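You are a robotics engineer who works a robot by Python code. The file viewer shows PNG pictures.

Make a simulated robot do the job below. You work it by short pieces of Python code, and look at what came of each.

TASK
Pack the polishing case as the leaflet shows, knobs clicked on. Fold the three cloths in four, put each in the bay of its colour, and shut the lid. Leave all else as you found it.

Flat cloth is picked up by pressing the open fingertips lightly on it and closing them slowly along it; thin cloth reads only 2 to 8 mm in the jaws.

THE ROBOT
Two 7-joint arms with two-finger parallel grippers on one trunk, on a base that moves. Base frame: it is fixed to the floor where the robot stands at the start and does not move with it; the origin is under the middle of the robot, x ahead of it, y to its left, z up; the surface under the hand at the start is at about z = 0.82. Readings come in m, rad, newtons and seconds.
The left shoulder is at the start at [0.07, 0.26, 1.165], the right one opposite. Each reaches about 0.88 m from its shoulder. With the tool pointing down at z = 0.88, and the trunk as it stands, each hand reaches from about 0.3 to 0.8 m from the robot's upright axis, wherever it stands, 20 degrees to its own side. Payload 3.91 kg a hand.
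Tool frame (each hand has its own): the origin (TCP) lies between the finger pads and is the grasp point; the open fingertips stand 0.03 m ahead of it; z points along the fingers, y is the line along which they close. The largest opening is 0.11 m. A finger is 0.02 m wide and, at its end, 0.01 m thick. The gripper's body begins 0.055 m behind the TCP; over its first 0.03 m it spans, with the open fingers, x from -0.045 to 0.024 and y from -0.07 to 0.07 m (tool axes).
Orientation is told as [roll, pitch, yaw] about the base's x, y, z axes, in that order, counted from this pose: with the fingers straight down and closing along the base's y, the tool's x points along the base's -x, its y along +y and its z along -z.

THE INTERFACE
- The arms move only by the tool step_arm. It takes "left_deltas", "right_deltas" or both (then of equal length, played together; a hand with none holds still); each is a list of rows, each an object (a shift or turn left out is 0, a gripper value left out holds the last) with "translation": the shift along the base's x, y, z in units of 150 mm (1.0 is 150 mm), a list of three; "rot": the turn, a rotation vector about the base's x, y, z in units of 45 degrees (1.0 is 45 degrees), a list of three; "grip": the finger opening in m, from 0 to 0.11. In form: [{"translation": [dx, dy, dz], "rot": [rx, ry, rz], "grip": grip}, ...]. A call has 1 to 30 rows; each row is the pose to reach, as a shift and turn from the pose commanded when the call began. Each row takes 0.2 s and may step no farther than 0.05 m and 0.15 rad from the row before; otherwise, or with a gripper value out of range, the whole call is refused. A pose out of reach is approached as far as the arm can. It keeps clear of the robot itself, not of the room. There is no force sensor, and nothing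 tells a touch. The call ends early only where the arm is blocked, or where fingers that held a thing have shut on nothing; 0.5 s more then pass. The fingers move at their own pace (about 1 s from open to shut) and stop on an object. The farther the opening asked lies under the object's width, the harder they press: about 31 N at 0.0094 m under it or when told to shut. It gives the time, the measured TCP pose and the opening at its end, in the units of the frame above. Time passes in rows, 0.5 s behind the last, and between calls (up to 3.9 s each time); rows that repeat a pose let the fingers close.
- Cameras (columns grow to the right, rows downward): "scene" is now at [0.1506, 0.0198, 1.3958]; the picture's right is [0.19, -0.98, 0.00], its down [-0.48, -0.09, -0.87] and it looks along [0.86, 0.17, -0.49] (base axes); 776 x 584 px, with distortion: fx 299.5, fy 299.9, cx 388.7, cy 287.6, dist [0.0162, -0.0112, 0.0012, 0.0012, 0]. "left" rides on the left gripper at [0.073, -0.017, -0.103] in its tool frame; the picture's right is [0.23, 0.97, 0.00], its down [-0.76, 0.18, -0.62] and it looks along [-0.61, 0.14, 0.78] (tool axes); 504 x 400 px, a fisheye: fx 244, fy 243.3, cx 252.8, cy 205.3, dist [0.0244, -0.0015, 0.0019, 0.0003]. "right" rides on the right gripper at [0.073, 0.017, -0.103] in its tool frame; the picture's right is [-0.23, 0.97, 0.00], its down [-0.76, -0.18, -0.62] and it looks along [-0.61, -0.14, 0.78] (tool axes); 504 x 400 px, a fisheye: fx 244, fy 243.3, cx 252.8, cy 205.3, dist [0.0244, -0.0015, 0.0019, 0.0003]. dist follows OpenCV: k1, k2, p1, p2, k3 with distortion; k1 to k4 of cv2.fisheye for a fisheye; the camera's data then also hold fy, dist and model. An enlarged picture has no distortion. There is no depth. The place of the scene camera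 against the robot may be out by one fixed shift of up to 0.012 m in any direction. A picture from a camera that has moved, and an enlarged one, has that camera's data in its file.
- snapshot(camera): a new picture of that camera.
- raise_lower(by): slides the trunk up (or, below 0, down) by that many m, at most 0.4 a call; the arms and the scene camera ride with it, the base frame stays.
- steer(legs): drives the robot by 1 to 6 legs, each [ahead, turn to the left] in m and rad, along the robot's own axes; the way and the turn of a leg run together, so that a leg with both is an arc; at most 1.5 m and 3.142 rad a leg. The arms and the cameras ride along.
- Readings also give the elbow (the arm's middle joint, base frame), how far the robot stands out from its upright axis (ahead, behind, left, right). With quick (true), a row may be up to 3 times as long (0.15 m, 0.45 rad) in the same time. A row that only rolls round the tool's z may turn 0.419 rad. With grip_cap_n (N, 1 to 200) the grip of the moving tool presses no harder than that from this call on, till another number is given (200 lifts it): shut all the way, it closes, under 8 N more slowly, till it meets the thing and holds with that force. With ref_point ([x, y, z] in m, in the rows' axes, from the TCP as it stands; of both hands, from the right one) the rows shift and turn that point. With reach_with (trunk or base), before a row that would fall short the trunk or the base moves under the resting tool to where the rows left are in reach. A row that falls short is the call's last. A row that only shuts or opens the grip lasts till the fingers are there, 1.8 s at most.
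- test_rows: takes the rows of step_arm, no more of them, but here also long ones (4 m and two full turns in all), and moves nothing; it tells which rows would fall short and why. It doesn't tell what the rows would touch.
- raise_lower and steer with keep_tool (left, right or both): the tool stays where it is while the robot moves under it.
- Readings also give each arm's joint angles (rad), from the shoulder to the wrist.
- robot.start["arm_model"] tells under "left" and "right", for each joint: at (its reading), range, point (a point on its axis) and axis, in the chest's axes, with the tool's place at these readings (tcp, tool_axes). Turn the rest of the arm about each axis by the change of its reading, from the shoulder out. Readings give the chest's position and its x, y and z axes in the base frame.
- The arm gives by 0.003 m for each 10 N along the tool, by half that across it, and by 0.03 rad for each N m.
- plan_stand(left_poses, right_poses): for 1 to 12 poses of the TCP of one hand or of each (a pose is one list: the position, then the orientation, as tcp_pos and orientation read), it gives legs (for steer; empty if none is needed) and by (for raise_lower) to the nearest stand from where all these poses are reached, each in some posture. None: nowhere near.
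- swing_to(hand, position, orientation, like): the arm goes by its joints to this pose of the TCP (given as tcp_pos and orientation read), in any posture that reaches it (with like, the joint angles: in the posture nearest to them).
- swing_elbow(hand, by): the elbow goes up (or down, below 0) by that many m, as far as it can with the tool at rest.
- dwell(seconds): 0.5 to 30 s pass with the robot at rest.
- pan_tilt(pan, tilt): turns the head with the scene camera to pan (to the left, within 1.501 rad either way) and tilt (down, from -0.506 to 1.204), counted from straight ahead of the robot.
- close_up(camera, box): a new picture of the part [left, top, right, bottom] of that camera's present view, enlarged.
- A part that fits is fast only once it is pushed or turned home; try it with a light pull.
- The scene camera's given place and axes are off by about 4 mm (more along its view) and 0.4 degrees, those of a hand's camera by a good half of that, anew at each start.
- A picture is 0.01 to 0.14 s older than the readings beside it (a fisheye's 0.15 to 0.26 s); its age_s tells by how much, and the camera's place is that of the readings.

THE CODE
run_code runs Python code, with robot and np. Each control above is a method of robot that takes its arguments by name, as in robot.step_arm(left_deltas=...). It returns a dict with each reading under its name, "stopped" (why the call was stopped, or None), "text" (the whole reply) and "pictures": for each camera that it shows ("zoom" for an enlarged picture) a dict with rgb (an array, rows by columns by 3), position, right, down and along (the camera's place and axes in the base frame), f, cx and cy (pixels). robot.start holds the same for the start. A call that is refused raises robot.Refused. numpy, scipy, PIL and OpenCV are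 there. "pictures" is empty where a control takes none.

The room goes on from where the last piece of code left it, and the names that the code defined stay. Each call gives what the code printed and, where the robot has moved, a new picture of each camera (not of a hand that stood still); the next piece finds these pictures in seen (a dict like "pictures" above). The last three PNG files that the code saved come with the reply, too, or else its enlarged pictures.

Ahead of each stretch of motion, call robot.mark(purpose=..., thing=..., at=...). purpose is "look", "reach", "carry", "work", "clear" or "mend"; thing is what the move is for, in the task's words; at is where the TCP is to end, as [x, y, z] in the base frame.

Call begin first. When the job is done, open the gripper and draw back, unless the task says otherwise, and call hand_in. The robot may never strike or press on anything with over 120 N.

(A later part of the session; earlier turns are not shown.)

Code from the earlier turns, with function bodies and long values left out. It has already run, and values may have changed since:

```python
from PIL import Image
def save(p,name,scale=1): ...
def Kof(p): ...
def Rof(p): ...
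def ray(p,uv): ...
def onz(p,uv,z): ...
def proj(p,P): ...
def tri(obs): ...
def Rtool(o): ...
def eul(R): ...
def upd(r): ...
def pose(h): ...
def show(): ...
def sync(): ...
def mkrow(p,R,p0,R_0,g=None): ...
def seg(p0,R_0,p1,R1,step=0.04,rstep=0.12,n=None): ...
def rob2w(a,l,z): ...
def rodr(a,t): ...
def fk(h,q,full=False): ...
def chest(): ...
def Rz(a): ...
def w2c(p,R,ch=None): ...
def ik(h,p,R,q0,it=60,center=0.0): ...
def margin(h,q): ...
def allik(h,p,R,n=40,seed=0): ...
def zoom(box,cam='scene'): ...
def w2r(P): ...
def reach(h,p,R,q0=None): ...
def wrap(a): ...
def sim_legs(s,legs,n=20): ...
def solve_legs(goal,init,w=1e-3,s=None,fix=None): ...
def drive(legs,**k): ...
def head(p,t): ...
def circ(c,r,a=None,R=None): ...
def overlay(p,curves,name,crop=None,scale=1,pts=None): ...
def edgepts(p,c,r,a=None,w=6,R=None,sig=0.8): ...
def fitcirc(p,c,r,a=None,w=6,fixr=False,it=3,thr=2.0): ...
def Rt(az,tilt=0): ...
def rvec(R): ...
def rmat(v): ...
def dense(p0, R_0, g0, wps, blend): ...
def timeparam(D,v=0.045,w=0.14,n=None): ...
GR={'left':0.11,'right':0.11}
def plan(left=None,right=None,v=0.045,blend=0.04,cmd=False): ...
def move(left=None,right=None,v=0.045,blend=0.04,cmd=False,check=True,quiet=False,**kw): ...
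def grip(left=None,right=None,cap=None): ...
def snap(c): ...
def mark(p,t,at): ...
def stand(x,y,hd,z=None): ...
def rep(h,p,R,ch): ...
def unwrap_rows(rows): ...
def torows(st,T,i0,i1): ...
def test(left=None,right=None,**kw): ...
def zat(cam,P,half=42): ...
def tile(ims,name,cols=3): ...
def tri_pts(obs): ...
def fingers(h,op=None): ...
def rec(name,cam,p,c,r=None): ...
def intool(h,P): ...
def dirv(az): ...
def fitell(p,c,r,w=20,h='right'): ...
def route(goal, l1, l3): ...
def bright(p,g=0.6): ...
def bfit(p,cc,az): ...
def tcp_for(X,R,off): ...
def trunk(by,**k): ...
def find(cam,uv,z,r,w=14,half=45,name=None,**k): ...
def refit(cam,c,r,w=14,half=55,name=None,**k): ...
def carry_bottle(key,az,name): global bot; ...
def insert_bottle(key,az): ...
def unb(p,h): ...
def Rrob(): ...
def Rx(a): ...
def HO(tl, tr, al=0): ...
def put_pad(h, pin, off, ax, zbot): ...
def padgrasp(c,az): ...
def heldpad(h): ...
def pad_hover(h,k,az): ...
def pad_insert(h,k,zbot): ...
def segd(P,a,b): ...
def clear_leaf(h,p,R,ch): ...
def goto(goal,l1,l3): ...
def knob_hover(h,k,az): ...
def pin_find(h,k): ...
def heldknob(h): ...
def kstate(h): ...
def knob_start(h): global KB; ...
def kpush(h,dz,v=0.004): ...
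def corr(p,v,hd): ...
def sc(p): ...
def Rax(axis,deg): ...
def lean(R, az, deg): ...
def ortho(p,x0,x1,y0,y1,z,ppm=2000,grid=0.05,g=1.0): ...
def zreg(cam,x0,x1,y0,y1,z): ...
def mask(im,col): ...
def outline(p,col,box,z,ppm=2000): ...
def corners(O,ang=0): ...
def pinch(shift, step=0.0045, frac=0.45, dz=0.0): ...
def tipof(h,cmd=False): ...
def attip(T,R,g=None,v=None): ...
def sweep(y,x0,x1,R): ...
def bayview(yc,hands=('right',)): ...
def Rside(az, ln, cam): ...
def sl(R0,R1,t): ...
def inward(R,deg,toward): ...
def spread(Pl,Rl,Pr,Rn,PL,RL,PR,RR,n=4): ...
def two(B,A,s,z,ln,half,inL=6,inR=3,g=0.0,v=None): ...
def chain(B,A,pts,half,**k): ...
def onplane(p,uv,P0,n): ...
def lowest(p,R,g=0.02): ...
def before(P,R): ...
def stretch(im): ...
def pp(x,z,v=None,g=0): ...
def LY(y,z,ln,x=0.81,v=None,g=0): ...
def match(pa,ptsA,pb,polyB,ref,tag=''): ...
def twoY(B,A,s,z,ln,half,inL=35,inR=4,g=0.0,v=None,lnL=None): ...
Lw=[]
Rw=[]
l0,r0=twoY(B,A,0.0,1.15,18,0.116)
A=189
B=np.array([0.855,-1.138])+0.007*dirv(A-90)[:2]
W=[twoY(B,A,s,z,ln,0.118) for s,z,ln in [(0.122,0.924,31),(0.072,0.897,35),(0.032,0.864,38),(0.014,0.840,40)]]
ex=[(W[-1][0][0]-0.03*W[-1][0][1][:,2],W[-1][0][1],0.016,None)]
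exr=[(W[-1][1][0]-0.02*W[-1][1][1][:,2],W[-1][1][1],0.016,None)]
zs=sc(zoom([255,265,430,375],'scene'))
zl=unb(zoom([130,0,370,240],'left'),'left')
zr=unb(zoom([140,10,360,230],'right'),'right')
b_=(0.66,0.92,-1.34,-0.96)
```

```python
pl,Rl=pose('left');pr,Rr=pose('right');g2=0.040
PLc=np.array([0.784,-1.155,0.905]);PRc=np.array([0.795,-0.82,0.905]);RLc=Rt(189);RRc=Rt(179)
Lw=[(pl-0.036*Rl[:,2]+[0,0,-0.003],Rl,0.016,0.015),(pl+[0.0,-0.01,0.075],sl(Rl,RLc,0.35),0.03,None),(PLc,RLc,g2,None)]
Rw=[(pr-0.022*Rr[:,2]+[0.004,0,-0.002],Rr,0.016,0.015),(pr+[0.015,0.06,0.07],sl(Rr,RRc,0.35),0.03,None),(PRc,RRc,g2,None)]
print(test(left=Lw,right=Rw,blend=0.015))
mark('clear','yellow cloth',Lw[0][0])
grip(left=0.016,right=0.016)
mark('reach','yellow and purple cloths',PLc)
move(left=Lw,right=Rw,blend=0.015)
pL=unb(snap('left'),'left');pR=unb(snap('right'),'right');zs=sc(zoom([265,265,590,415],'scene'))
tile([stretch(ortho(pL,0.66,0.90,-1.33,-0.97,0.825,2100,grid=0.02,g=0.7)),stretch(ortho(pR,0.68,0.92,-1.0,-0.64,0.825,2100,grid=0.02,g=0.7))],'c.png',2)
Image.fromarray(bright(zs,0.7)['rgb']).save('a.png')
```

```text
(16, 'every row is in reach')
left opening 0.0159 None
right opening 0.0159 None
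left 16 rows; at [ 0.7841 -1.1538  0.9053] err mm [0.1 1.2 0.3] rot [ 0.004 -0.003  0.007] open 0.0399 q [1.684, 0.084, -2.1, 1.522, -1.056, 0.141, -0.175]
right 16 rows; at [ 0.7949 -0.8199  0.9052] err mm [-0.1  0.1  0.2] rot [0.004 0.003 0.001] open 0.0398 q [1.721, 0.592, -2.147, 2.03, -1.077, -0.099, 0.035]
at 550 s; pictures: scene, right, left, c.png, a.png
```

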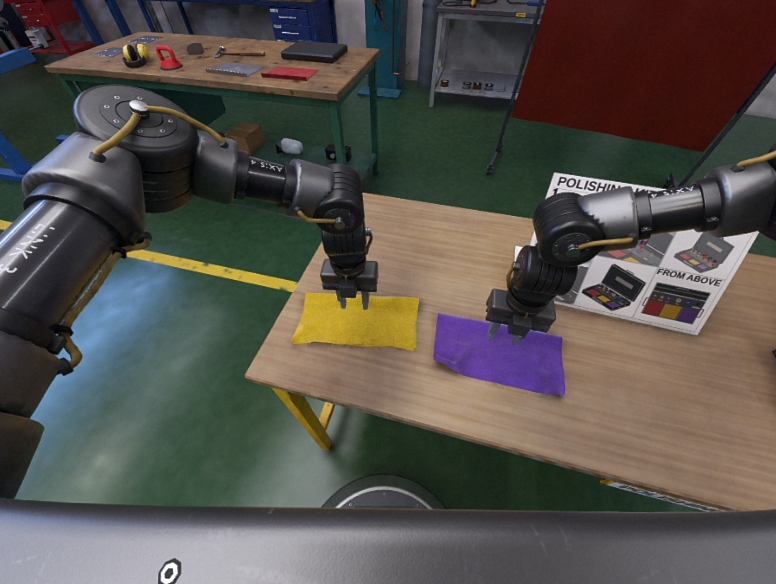

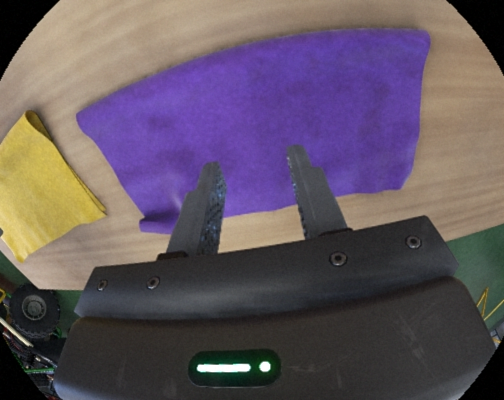

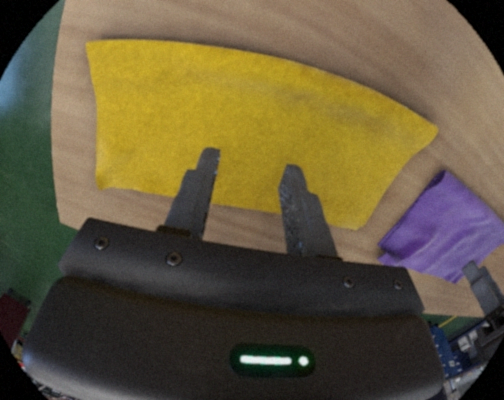

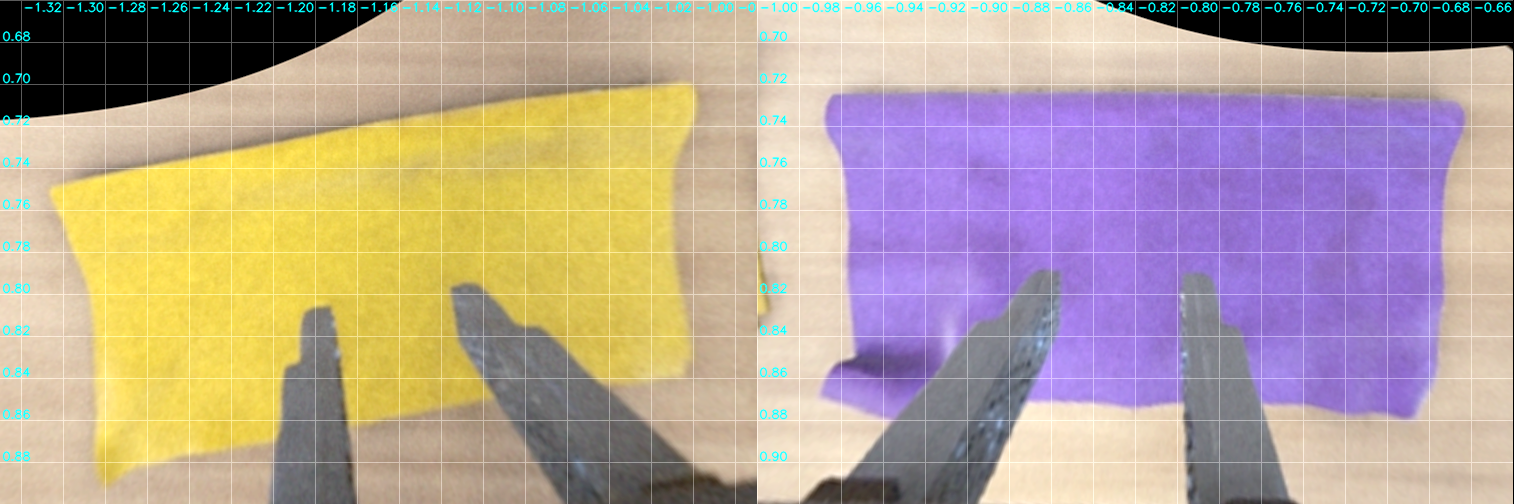

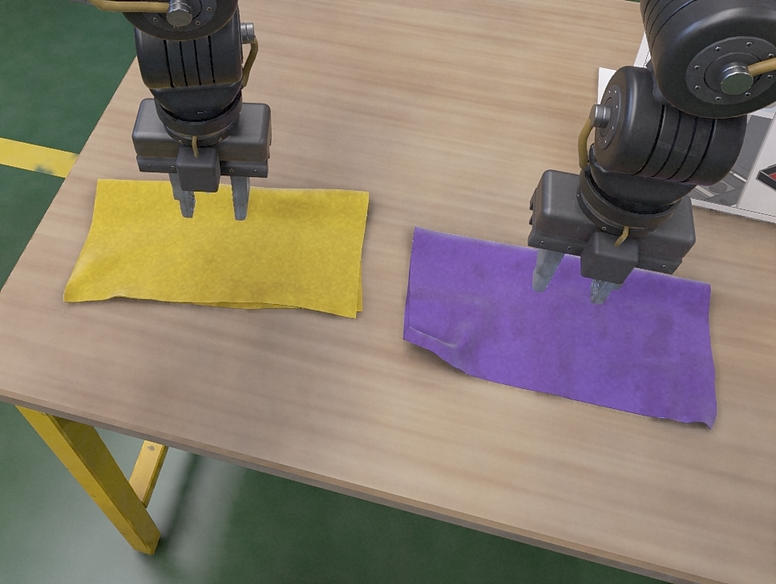

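```python
PLc=np.array([0.787,-1.152,0.8505]);PRc=np.array([0.795,-0.8205,0.8505]);RLc=Rt(189.6);RRc=Rt(179.5)
mark('reach','yellow and purple cloths',PLc)
move(left=[(PLc+[0,0,0.012],RLc,g2,0.03),(PLc,RLc,g2,0.008)],right=[(PRc+[0,0,0.012],RRc,g2,0.03),(PRc,RRc,g2,0.008)],blend=0.005)
mark('work','yellow and purple cloths',PLc)
pinch({'left':[0,0,0],'right':[0,0,0]},step=0.005)
pL=unb(snap('left'),'left');pR=unb(snap('right'),'right');zs=sc(zoom([265,265,590,415],'scene'))
tile([stretch(ortho(pL,0.66,0.90,-1.33,-0.97,0.825,2100,grid=0.02,g=0.7)),stretch(ortho(pR,0.68,0.92,-1.0,-0.64,0.825,2100,grid=0.02,g=0.7))],'c.png',2)
Image.fromarray(bright(zs,0.7)['rgb']).save('a.png')
```

```text
left 4 rows; at [ 0.7871 -1.1524  0.8524] err mm [ 0.1 -0.4  1.9] rot [-0.006  0.006 -0.004] open 0.04 q [1.581, 0.056, -2.142, 1.447, -1.011, 0.072, -0.208]
right 4 rows; at [ 0.7956 -0.8207  0.8522] err mm [ 0.6 -0.2  1.7] rot [ 0.004  0.005 -0.007] open 0.0396 q [1.595, 0.571, -2.164, 1.937, -1.018, -0.182, -0.035]
left opening 0.0038 give [0.2 0.2 1.9] None
right opening 0.0021 give [ 0.7 -0.1  1.6] None
at 555 s; pictures: scene, right, left, c.png, a.png
```

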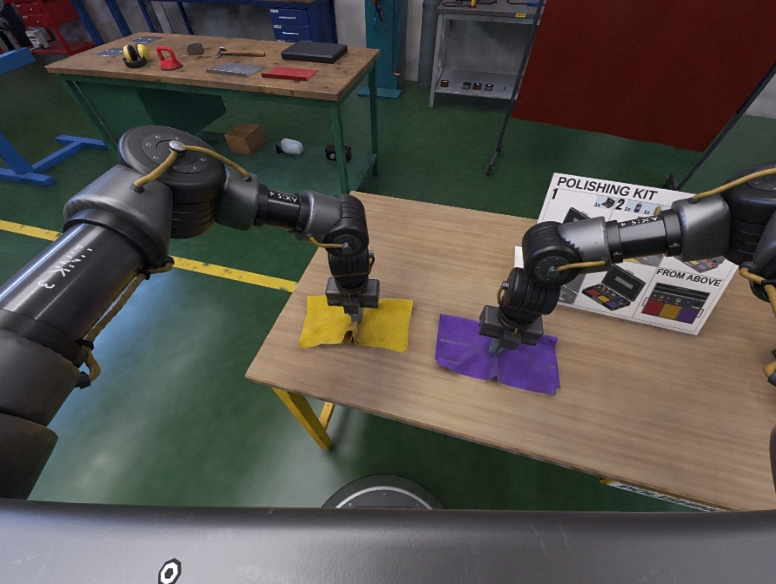

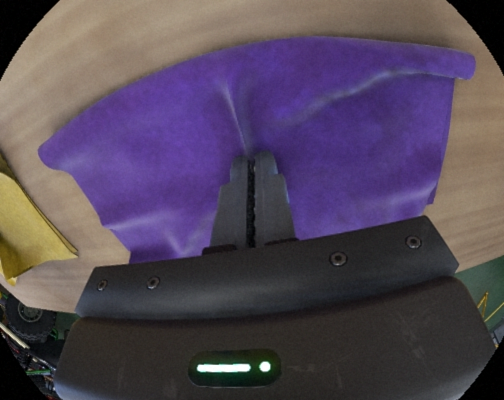

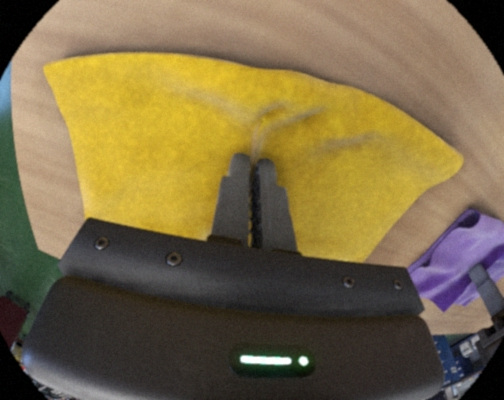

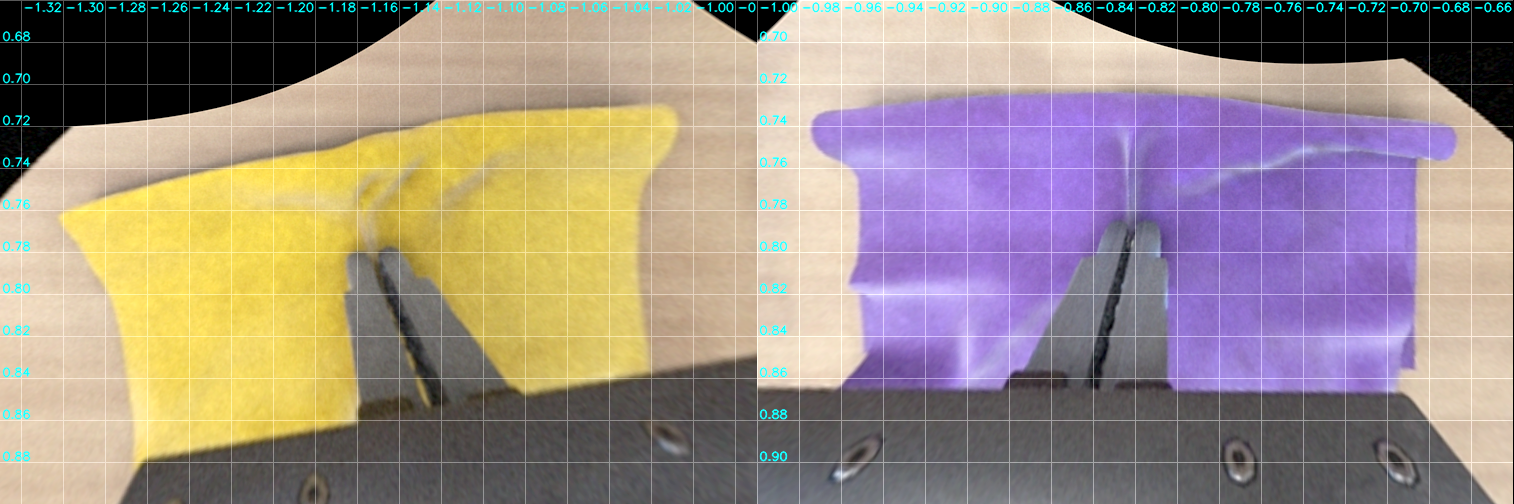

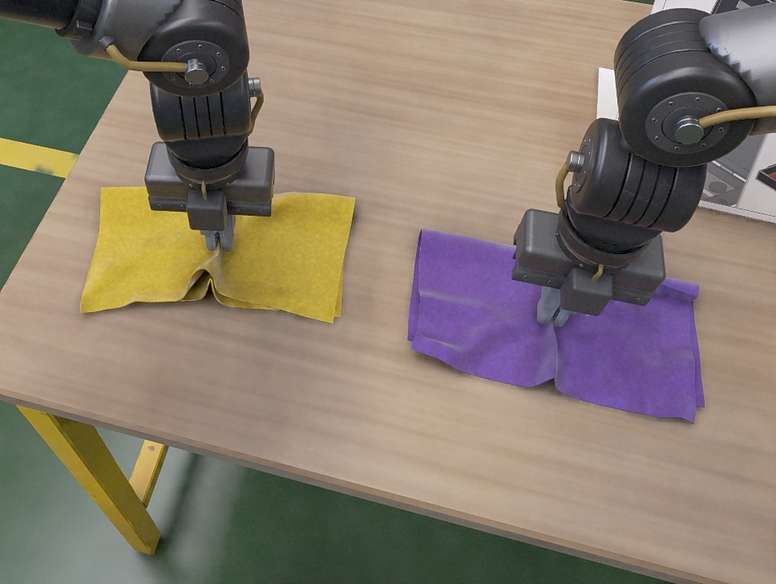

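```python
mark('mend','purple cloth',PRc)
P2=PRc+[0,-0.005,0]
move(right=[(PRc+[0,0,0.0055],RRc,0.0,0.006)],quiet=True)
move(right=[(P2+[0,0,0.0055],RRc,0.028,0.003)],quiet=True)
move(right=[(P2+[0,0,-0.001],RRc,0.028,0.006)])
pinch({'right':[0,0,0]},step=0.004)
pR=unb(snap('right'),'right');zs=sc(zoom([425,300,580,410],'scene'))
Image.fromarray(stretch(ortho(pR,0.68,0.92,-1.0,-0.64,0.825,2100,grid=0.02,g=0.7))).save('c.png')
Image.fromarray(bright(zs,0.6)['rgb']).save('a.png')
```

```text
right 2 rows; at [ 0.7953 -0.8263  0.8522] err mm [ 0.3 -0.8  2.7] rot [0.007 0.002 0.002] open 0.0279 q [1.602, 0.548, -2.175, 1.927, -1.012, -0.171, -0.03]
right opening 0.0021 give [0.1 0.1 2.6] None
at 560 s; pictures: scene, right, c.png, a.png
```

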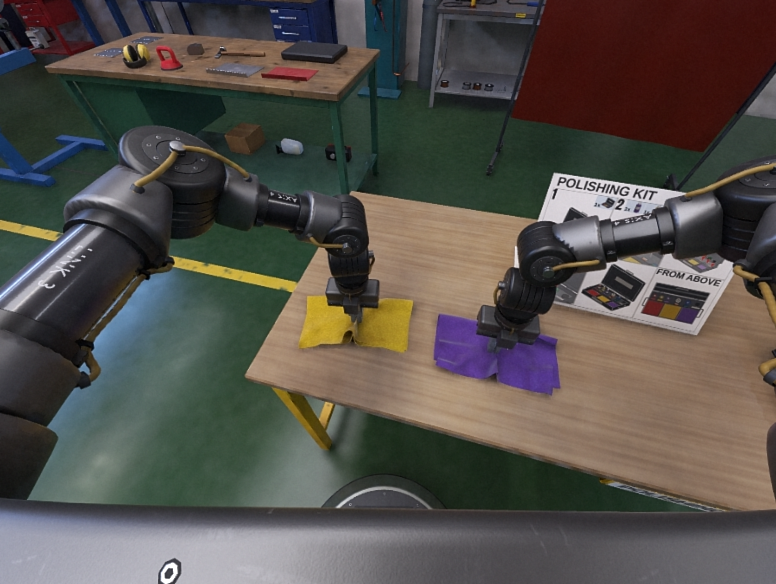

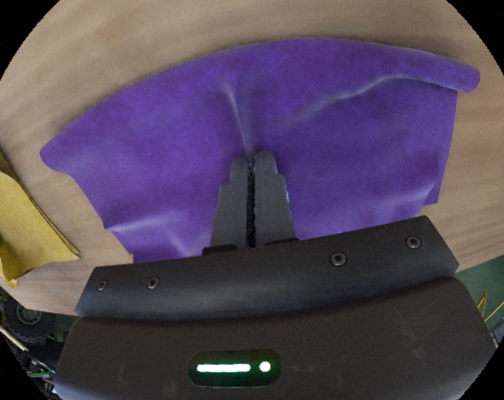

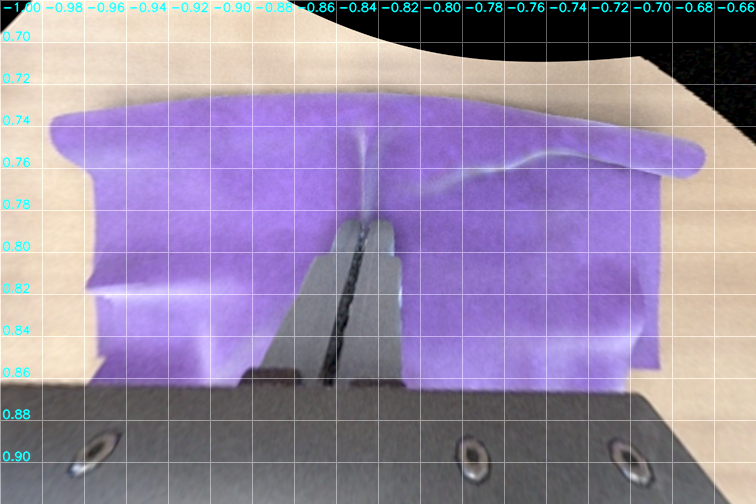

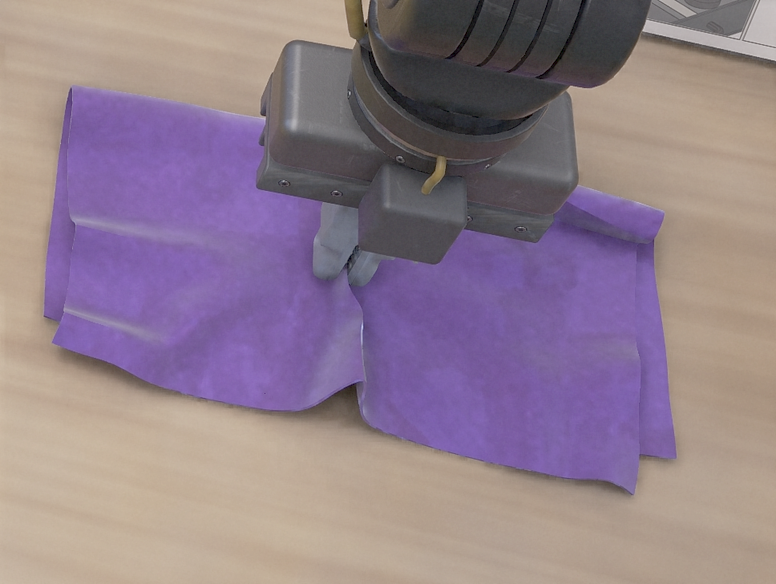

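```python
mark('mend','purple cloth',[0.742,-0.822,0.851])
p0=pose('right')[0];n=8
rows=[{'translation':[0,0.004*i/n/0.15,-0.0012/0.15*0],'grip':float(0.042*i/n)} for i in range(1,n+1)]
upd(robot.step_arm(right_deltas=rows));GR['right']=0.042;sync()
P3=np.array([0.742,-0.822,0.8505])
move(right=[(np.array([0.79,-0.822,0.875]),RRc,0.042,0.025),(P3+[0,0,0.03],RRc,0.042,0.025)],blend=0.01)
pR=unb(snap('right'),'right');zs=sc(zoom([425,300,580,410],'scene'))
Image.fromarray(stretch(ortho(pR,0.68,0.92,-1.0,-0.64,0.825,2100,grid=0.02,g=0.7))).save('c.png')
Image.fromarray(bright(zs,0.6)['rgb']).save('a.png')
```

```text
right 4 rows; at [ 0.7423 -0.8215  0.8784] err mm [ 0.3  0.5 -2.1] rot [ 0.007 -0.004  0.002] open 0.0416 q [1.656, 0.555, -2.147, 1.775, -1.044, -0.028, -0.162]
at 565 s; pictures: scene, right, c.png, a.png
```

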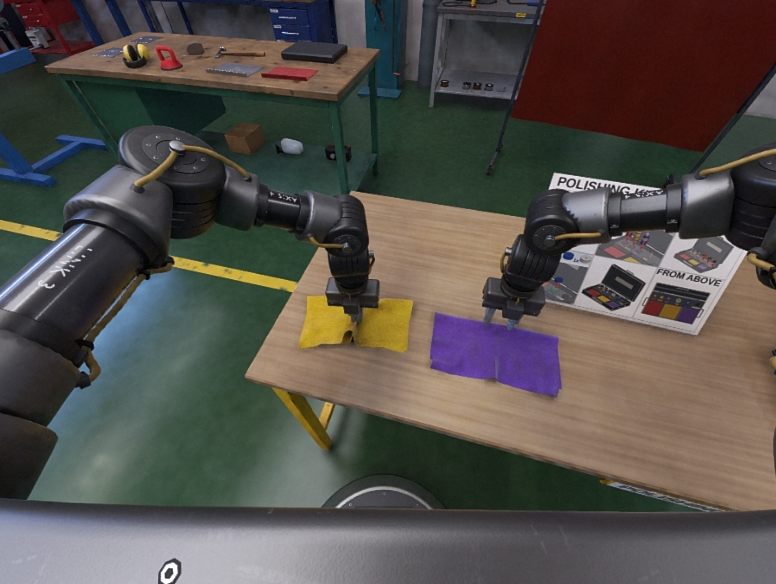

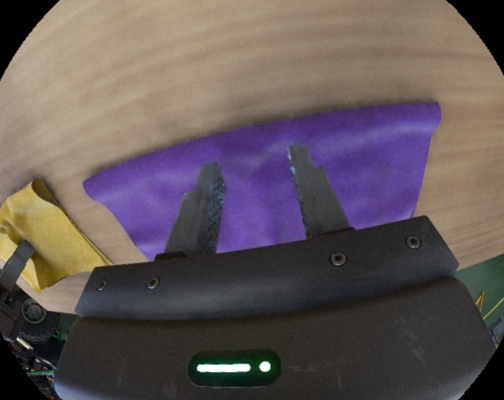

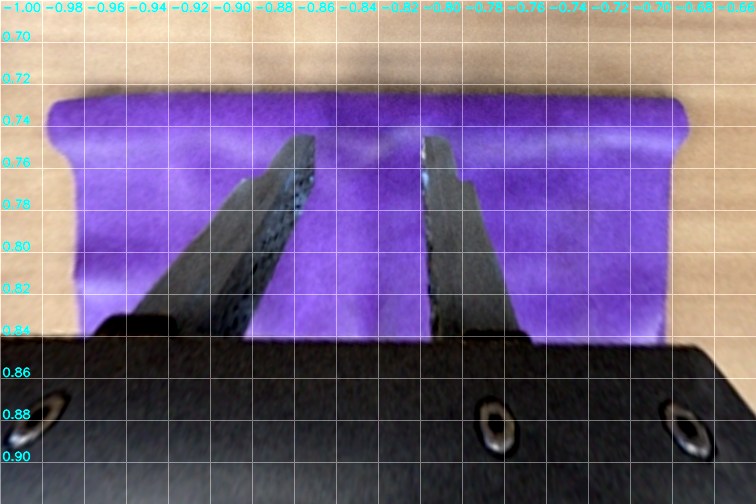

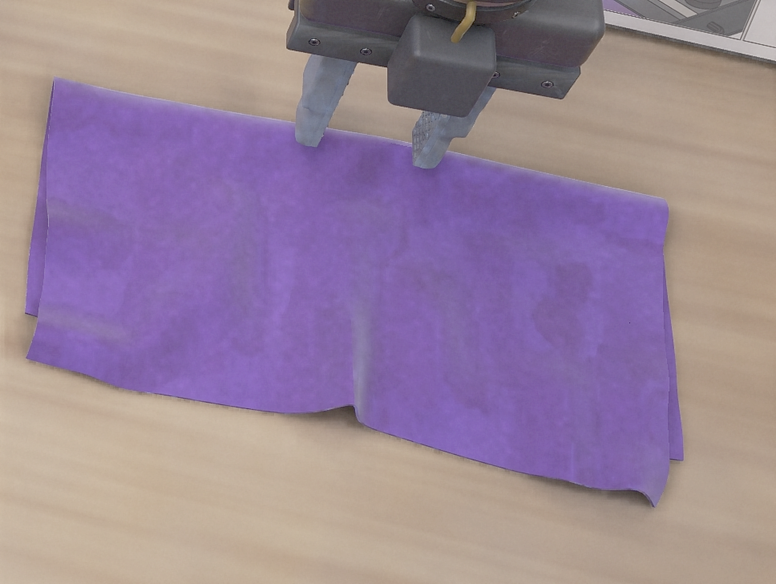

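```python
Image.fromarray(stretch(ortho(zs,0.70,0.90,-1.0,-0.64,0.824,3200,grid=0.02,g=0.7))).save('c.png')
for nm,uv in (('botL',(25,313)),('topL',(27,358)),('botR',(684,460)),('topR',(654,506)),('foldL',(54,79)),('foldR',(667,202)),('topmid',(300,412))): print(nm,onz(zs,uv,0.824).round(4))
```

```text
botL [ 0.8516 -0.9603  0.824 ]
topL [ 0.8725 -0.9565  0.824 ]
botR [ 0.855  -0.6811  0.824 ]
topR [ 0.878  -0.6957  0.824 ]
foldL [ 0.7234 -0.9636  0.824 ]
foldR [ 0.7269 -0.6729  0.824 ]
topmid [ 0.8703 -0.8392  0.824 ]
at 565 s; pictures: c.png
```

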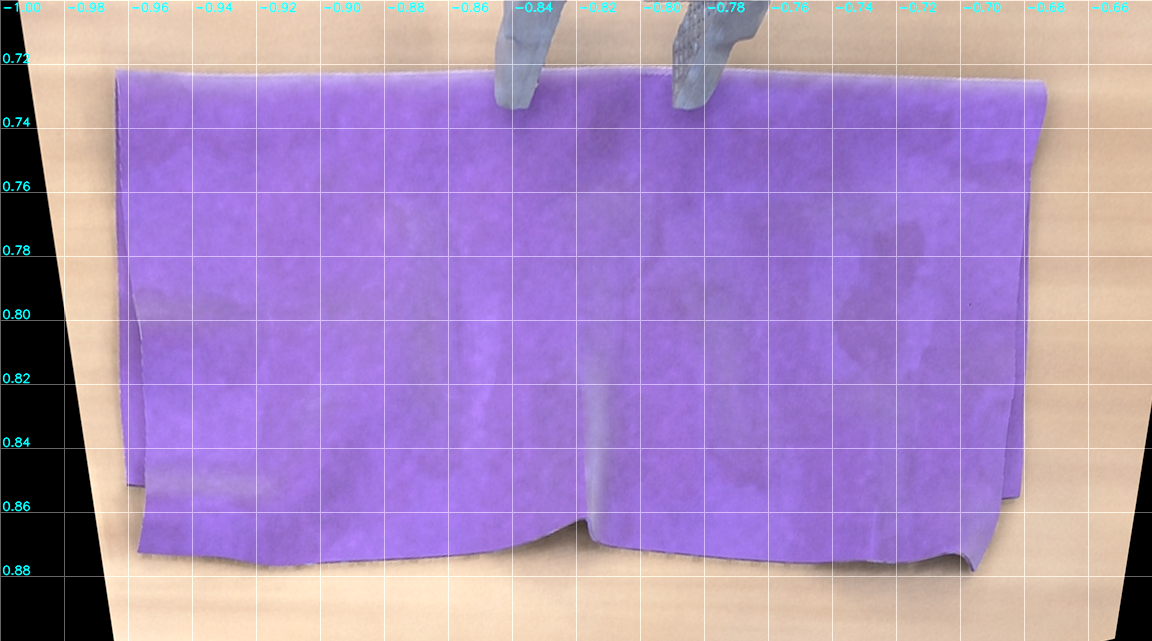

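```python
Pp=np.array([0.8775,-0.821,0.8505])
mark('mend','purple cloth',Pp+[-0.015,0,0])
move(right=[(np.array([0.83,-0.821,0.885]),RRc,0.09,None),(Pp+[0,0,0.015],RRc,0.105,0.02),(Pp,RRc,0.105,0.007)],blend=0.008)
move(right=[(Pp+[-0.0155,0,0],RRc,0.105,0.005)],cmd=True)
zs=sc(zoom([425,300,580,410],'scene'));pR=unb(snap('right'),'right')
tile([stretch(ortho(p_,0.68,0.92,-1.0,-0.64,0.824,2100,grid=0.02,g=0.7)) for p_ in (zs,pR)],'c.png',2)
```

```text
right 8 rows; at [ 0.8783 -0.8205  0.8517] err mm [0.8 0.5 1.2] rot [-0.002  0.009  0.002] open 0.1035 q [1.567, 0.546, -2.199, 2.211, -1.044, -0.37, 0.216]
right 5 rows; at [ 0.8631 -0.8204  0.8516] err mm [1.1 0.6 1.1] rot [ 0.     0.007 -0.   ] open 0.1035 q [1.574, 0.559, -2.19, 2.162, -1.038, -0.333, 0.164]
at 568 s; pictures: scene, right, c.png
```

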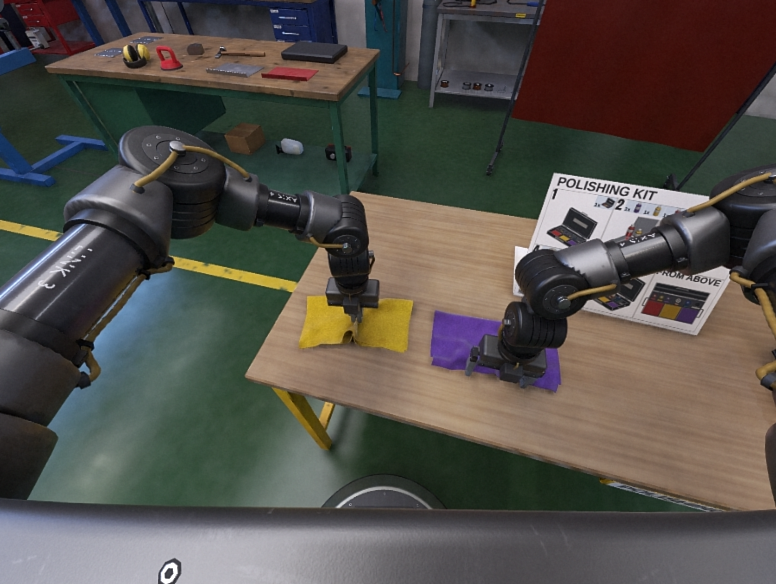

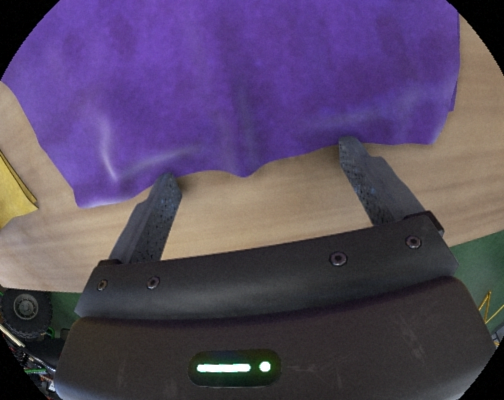

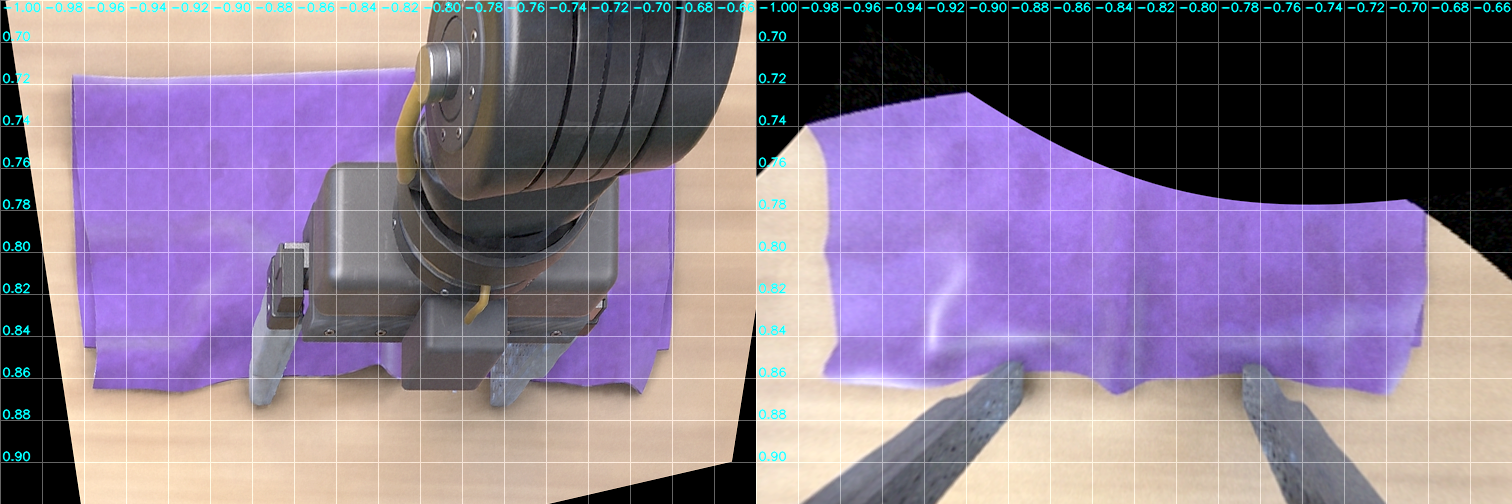

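```python
import inspect
print(pose('left'),pose('right'),GR)
```

```text
(array([ 0.7873, -1.1519,  0.8524]), array([[-0.9863, -0.1652, -0.0008],
       [-0.1652,  0.9862, -0.0072],
       [ 0.002 , -0.007 , -1.    ]])) (array([ 0.8631, -0.8204,  0.8516]), array([[-0.9999,  0.009 , -0.007 ],
       [ 0.009 ,  1.    ,  0.0001],
       [ 0.007 , -0.    , -1.    ]])) {'left': 0.0, 'right': np.float64(0.105)}
at 568 s; pictures: none, as the robot has not moved
```

```python
mark('clear','purple cloth',[0.85,-0.822,0.885])
move(right=[(np.array([0.8631,-0.8204,0.868]),RRc,0.10,None),(np.array([0.85,-0.822,0.89]),RRc,0.07,None)],v=0.03)
p=zreg('scene',0.66,0.92,-1.0,-0.64,0.824)
a=ortho(p,0.66,0.92,-1.0,-0.64,0.824,2400,0.02,0.6)
q=unb(snap('right'),'right')
b=ortho(q,0.66,0.92,-1.0,-0.64,0.824,2400,0.02,0.6)
tile([a,b],'a.png',2)
```

```text
right 2 rows; at [ 0.8491 -0.8217  0.8885] err mm [-0.9  0.3 -1.5] rot [-0.009 -0.007 -0.   ] open 0.0696 q [1.662, 0.586, -2.15, 2.185, -1.075, -0.225, 0.166]
at 569 s; pictures: scene, right, a.png
```

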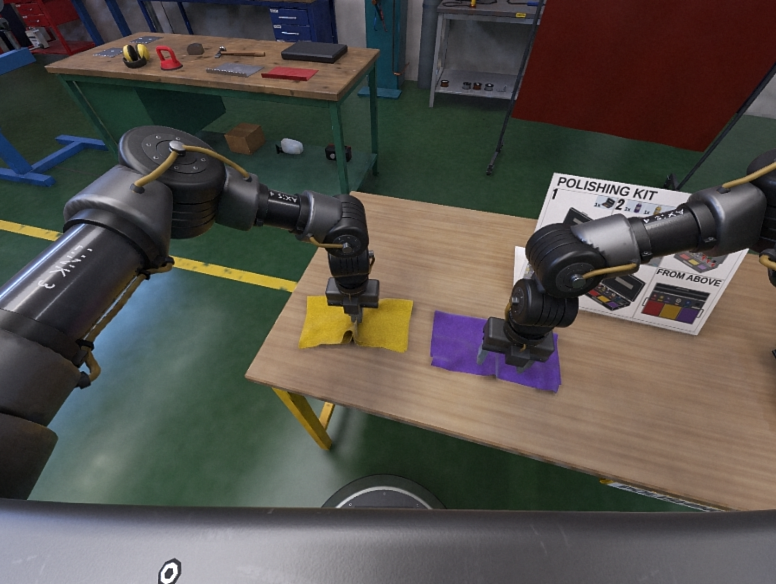

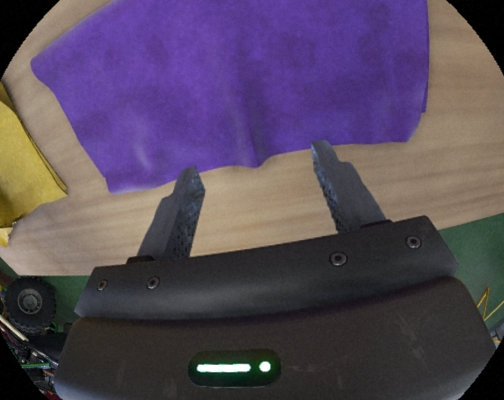

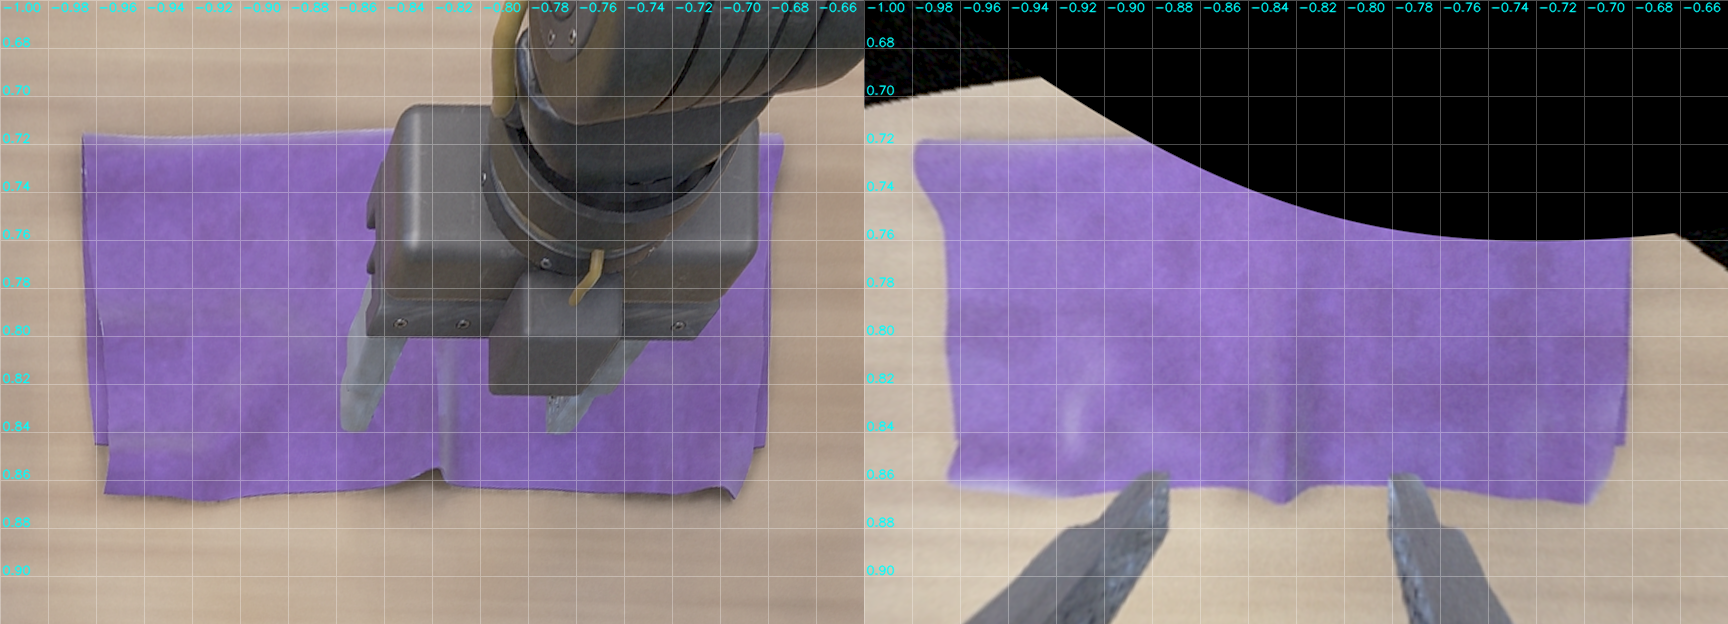

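```python
mark('reach','purple cloth',[0.735,-0.822,0.85])
move(right=[(np.array([0.745,-0.822,0.882]),RRc,0.042,None),(np.array([0.735,-0.822,0.866]),RRc,0.042,0.02),(np.array([0.735,-0.822,0.8502]),RRc,0.042,0.008)],v=0.04,blend=0.01)
mark('work','purple cloth',[0.735,-0.822,0.85])
pinch({'right':[0,0,0]},step=0.005)
p=zreg('scene',0.66,0.92,-1.0,-0.64,0.824)
a=ortho(p,0.66,0.92,-1.0,-0.64,0.824,2400,0.02,0.6)
q=unb(snap('right'),'right')
b=ortho(q,0.66,0.92,-1.0,-0.64,0.824,2400,0.02,0.6)
tile([a,b],'a.png',2)
```

```text
right 7 rows; at [ 0.735  -0.8223  0.8523] err mm [ 0.  -0.3  2.1] rot [ 0.004  0.007 -0.   ] open 0.0417 q [1.606, 0.534, -2.166, 1.709, -0.998, -0.051, -0.199]
right opening 0.0021 give [-0.3 -0.9  2. ] None
at 575 s; pictures: scene, right, a.png
```

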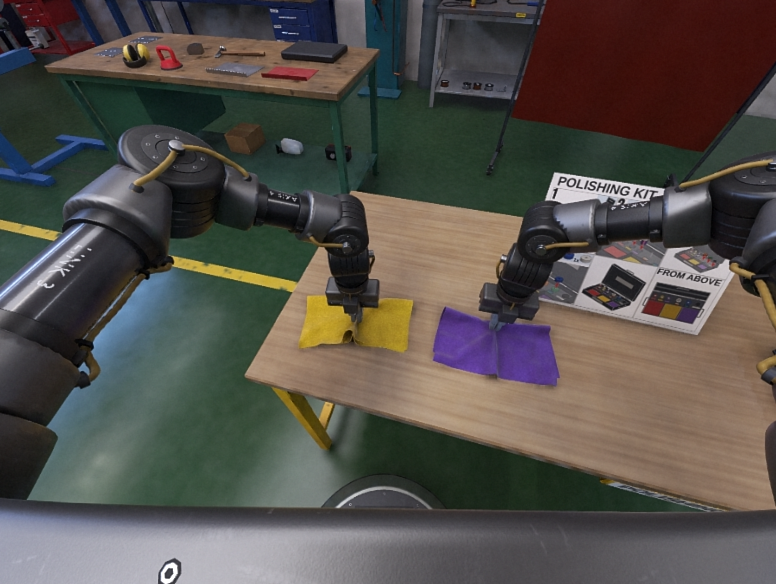

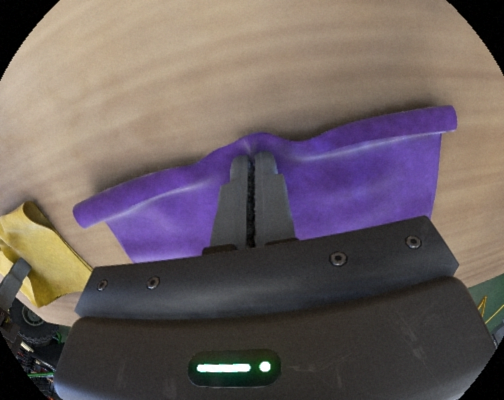

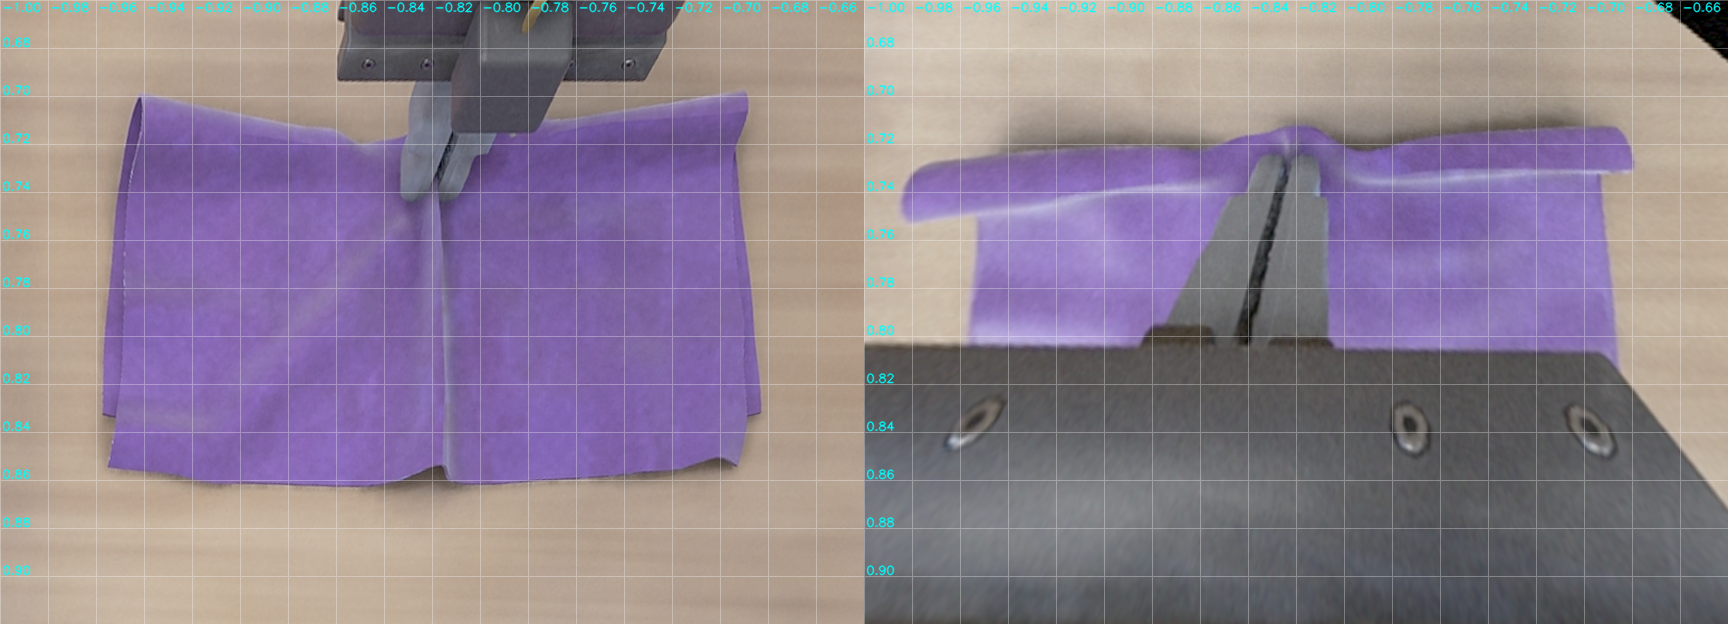

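```python
mark('reach','purple cloth',[0.78,-0.821,0.86])
move(right=[(np.array([0.735,-0.822,0.857]),RRc,0.0,0.008)],v=0.02,quiet=True)
grip(right=0.02)
move(right=[(np.array([0.745,-0.822,0.864]),RRc,0.032,0.015),(np.array([0.78,-0.821,0.864]),RRc,0.034,0.02)],v=0.02,blend=0.005)
p=zreg('scene',0.66,0.92,-1.0,-0.64,0.824)
a=ortho(p,0.66,0.92,-1.0,-0.64,0.824,2400,0.02,0.6)
q=unb(snap('right'),'right')
b=ortho(q,0.66,0.92,-1.0,-0.64,0.824,2400,0.02,0.6)
tile([a,b],'a.png',2)
```

```text
right opening 0.0202 None
right 4 rows; at [ 0.7798 -0.8213  0.8642] err mm [-0.2 -0.3  0.2] rot [ 0.002 -0.002 -0.007] open 0.0351 q [1.637, 0.567, -2.168, 1.904, -1.023, -0.119, -0.059]
at 578 s; pictures: scene, right, a.png
```

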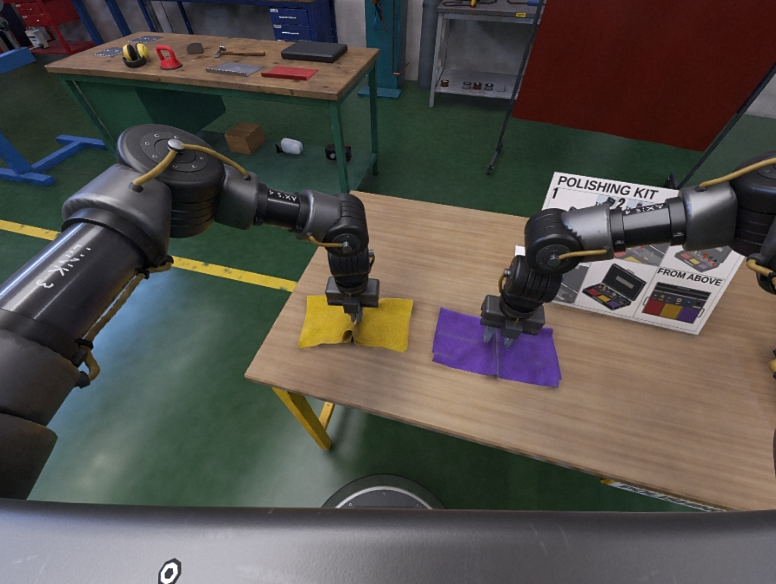

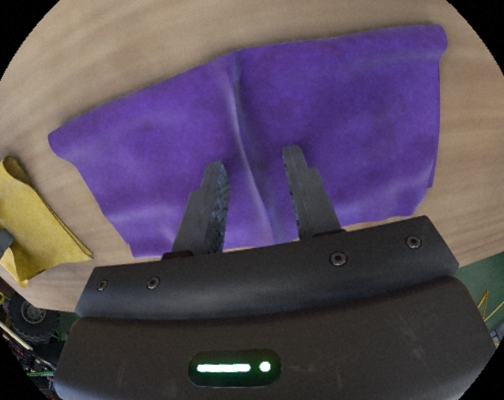

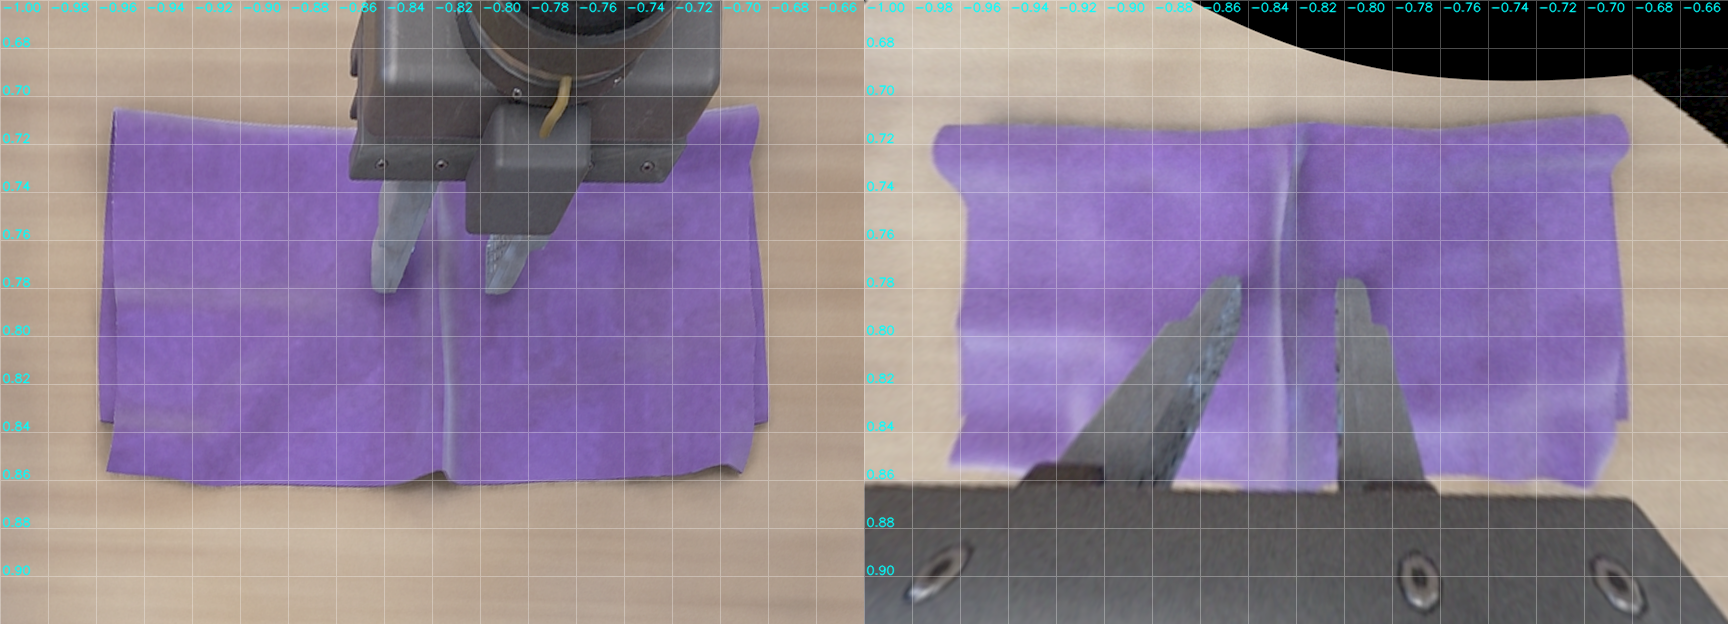

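```python
mark('reach','purple cloth',[0.78,-0.822,0.85])
move(right=[(np.array([0.779,-0.822,0.8502]),RRc,0.034,0.007)],v=0.02)
mark('work','purple cloth',[0.779,-0.822,0.85])
pinch({'right':[0,0,0]},step=0.004)
p=zreg('scene',0.66,0.92,-1.0,-0.64,0.824)
a=ortho(p,0.66,0.92,-1.0,-0.64,0.824,2400,0.02,0.6)
q=unb(snap('right'),'right')
b=ortho(q,0.66,0.92,-1.0,-0.64,0.824,2400,0.02,0.6)
tile([a,b],'a.png',2)
```

```text
right 4 rows; at [ 0.7791 -0.822   0.8522] err mm [0.1 0.  2. ] rot [0.    0.007 0.002] open 0.0322 q [1.609, 0.562, -2.171, 1.883, -1.005, -0.145, -0.082]
right opening 0.0021 give [-0.3 -0.5  2. ] None
at 584 s; pictures: scene, right, a.png
```

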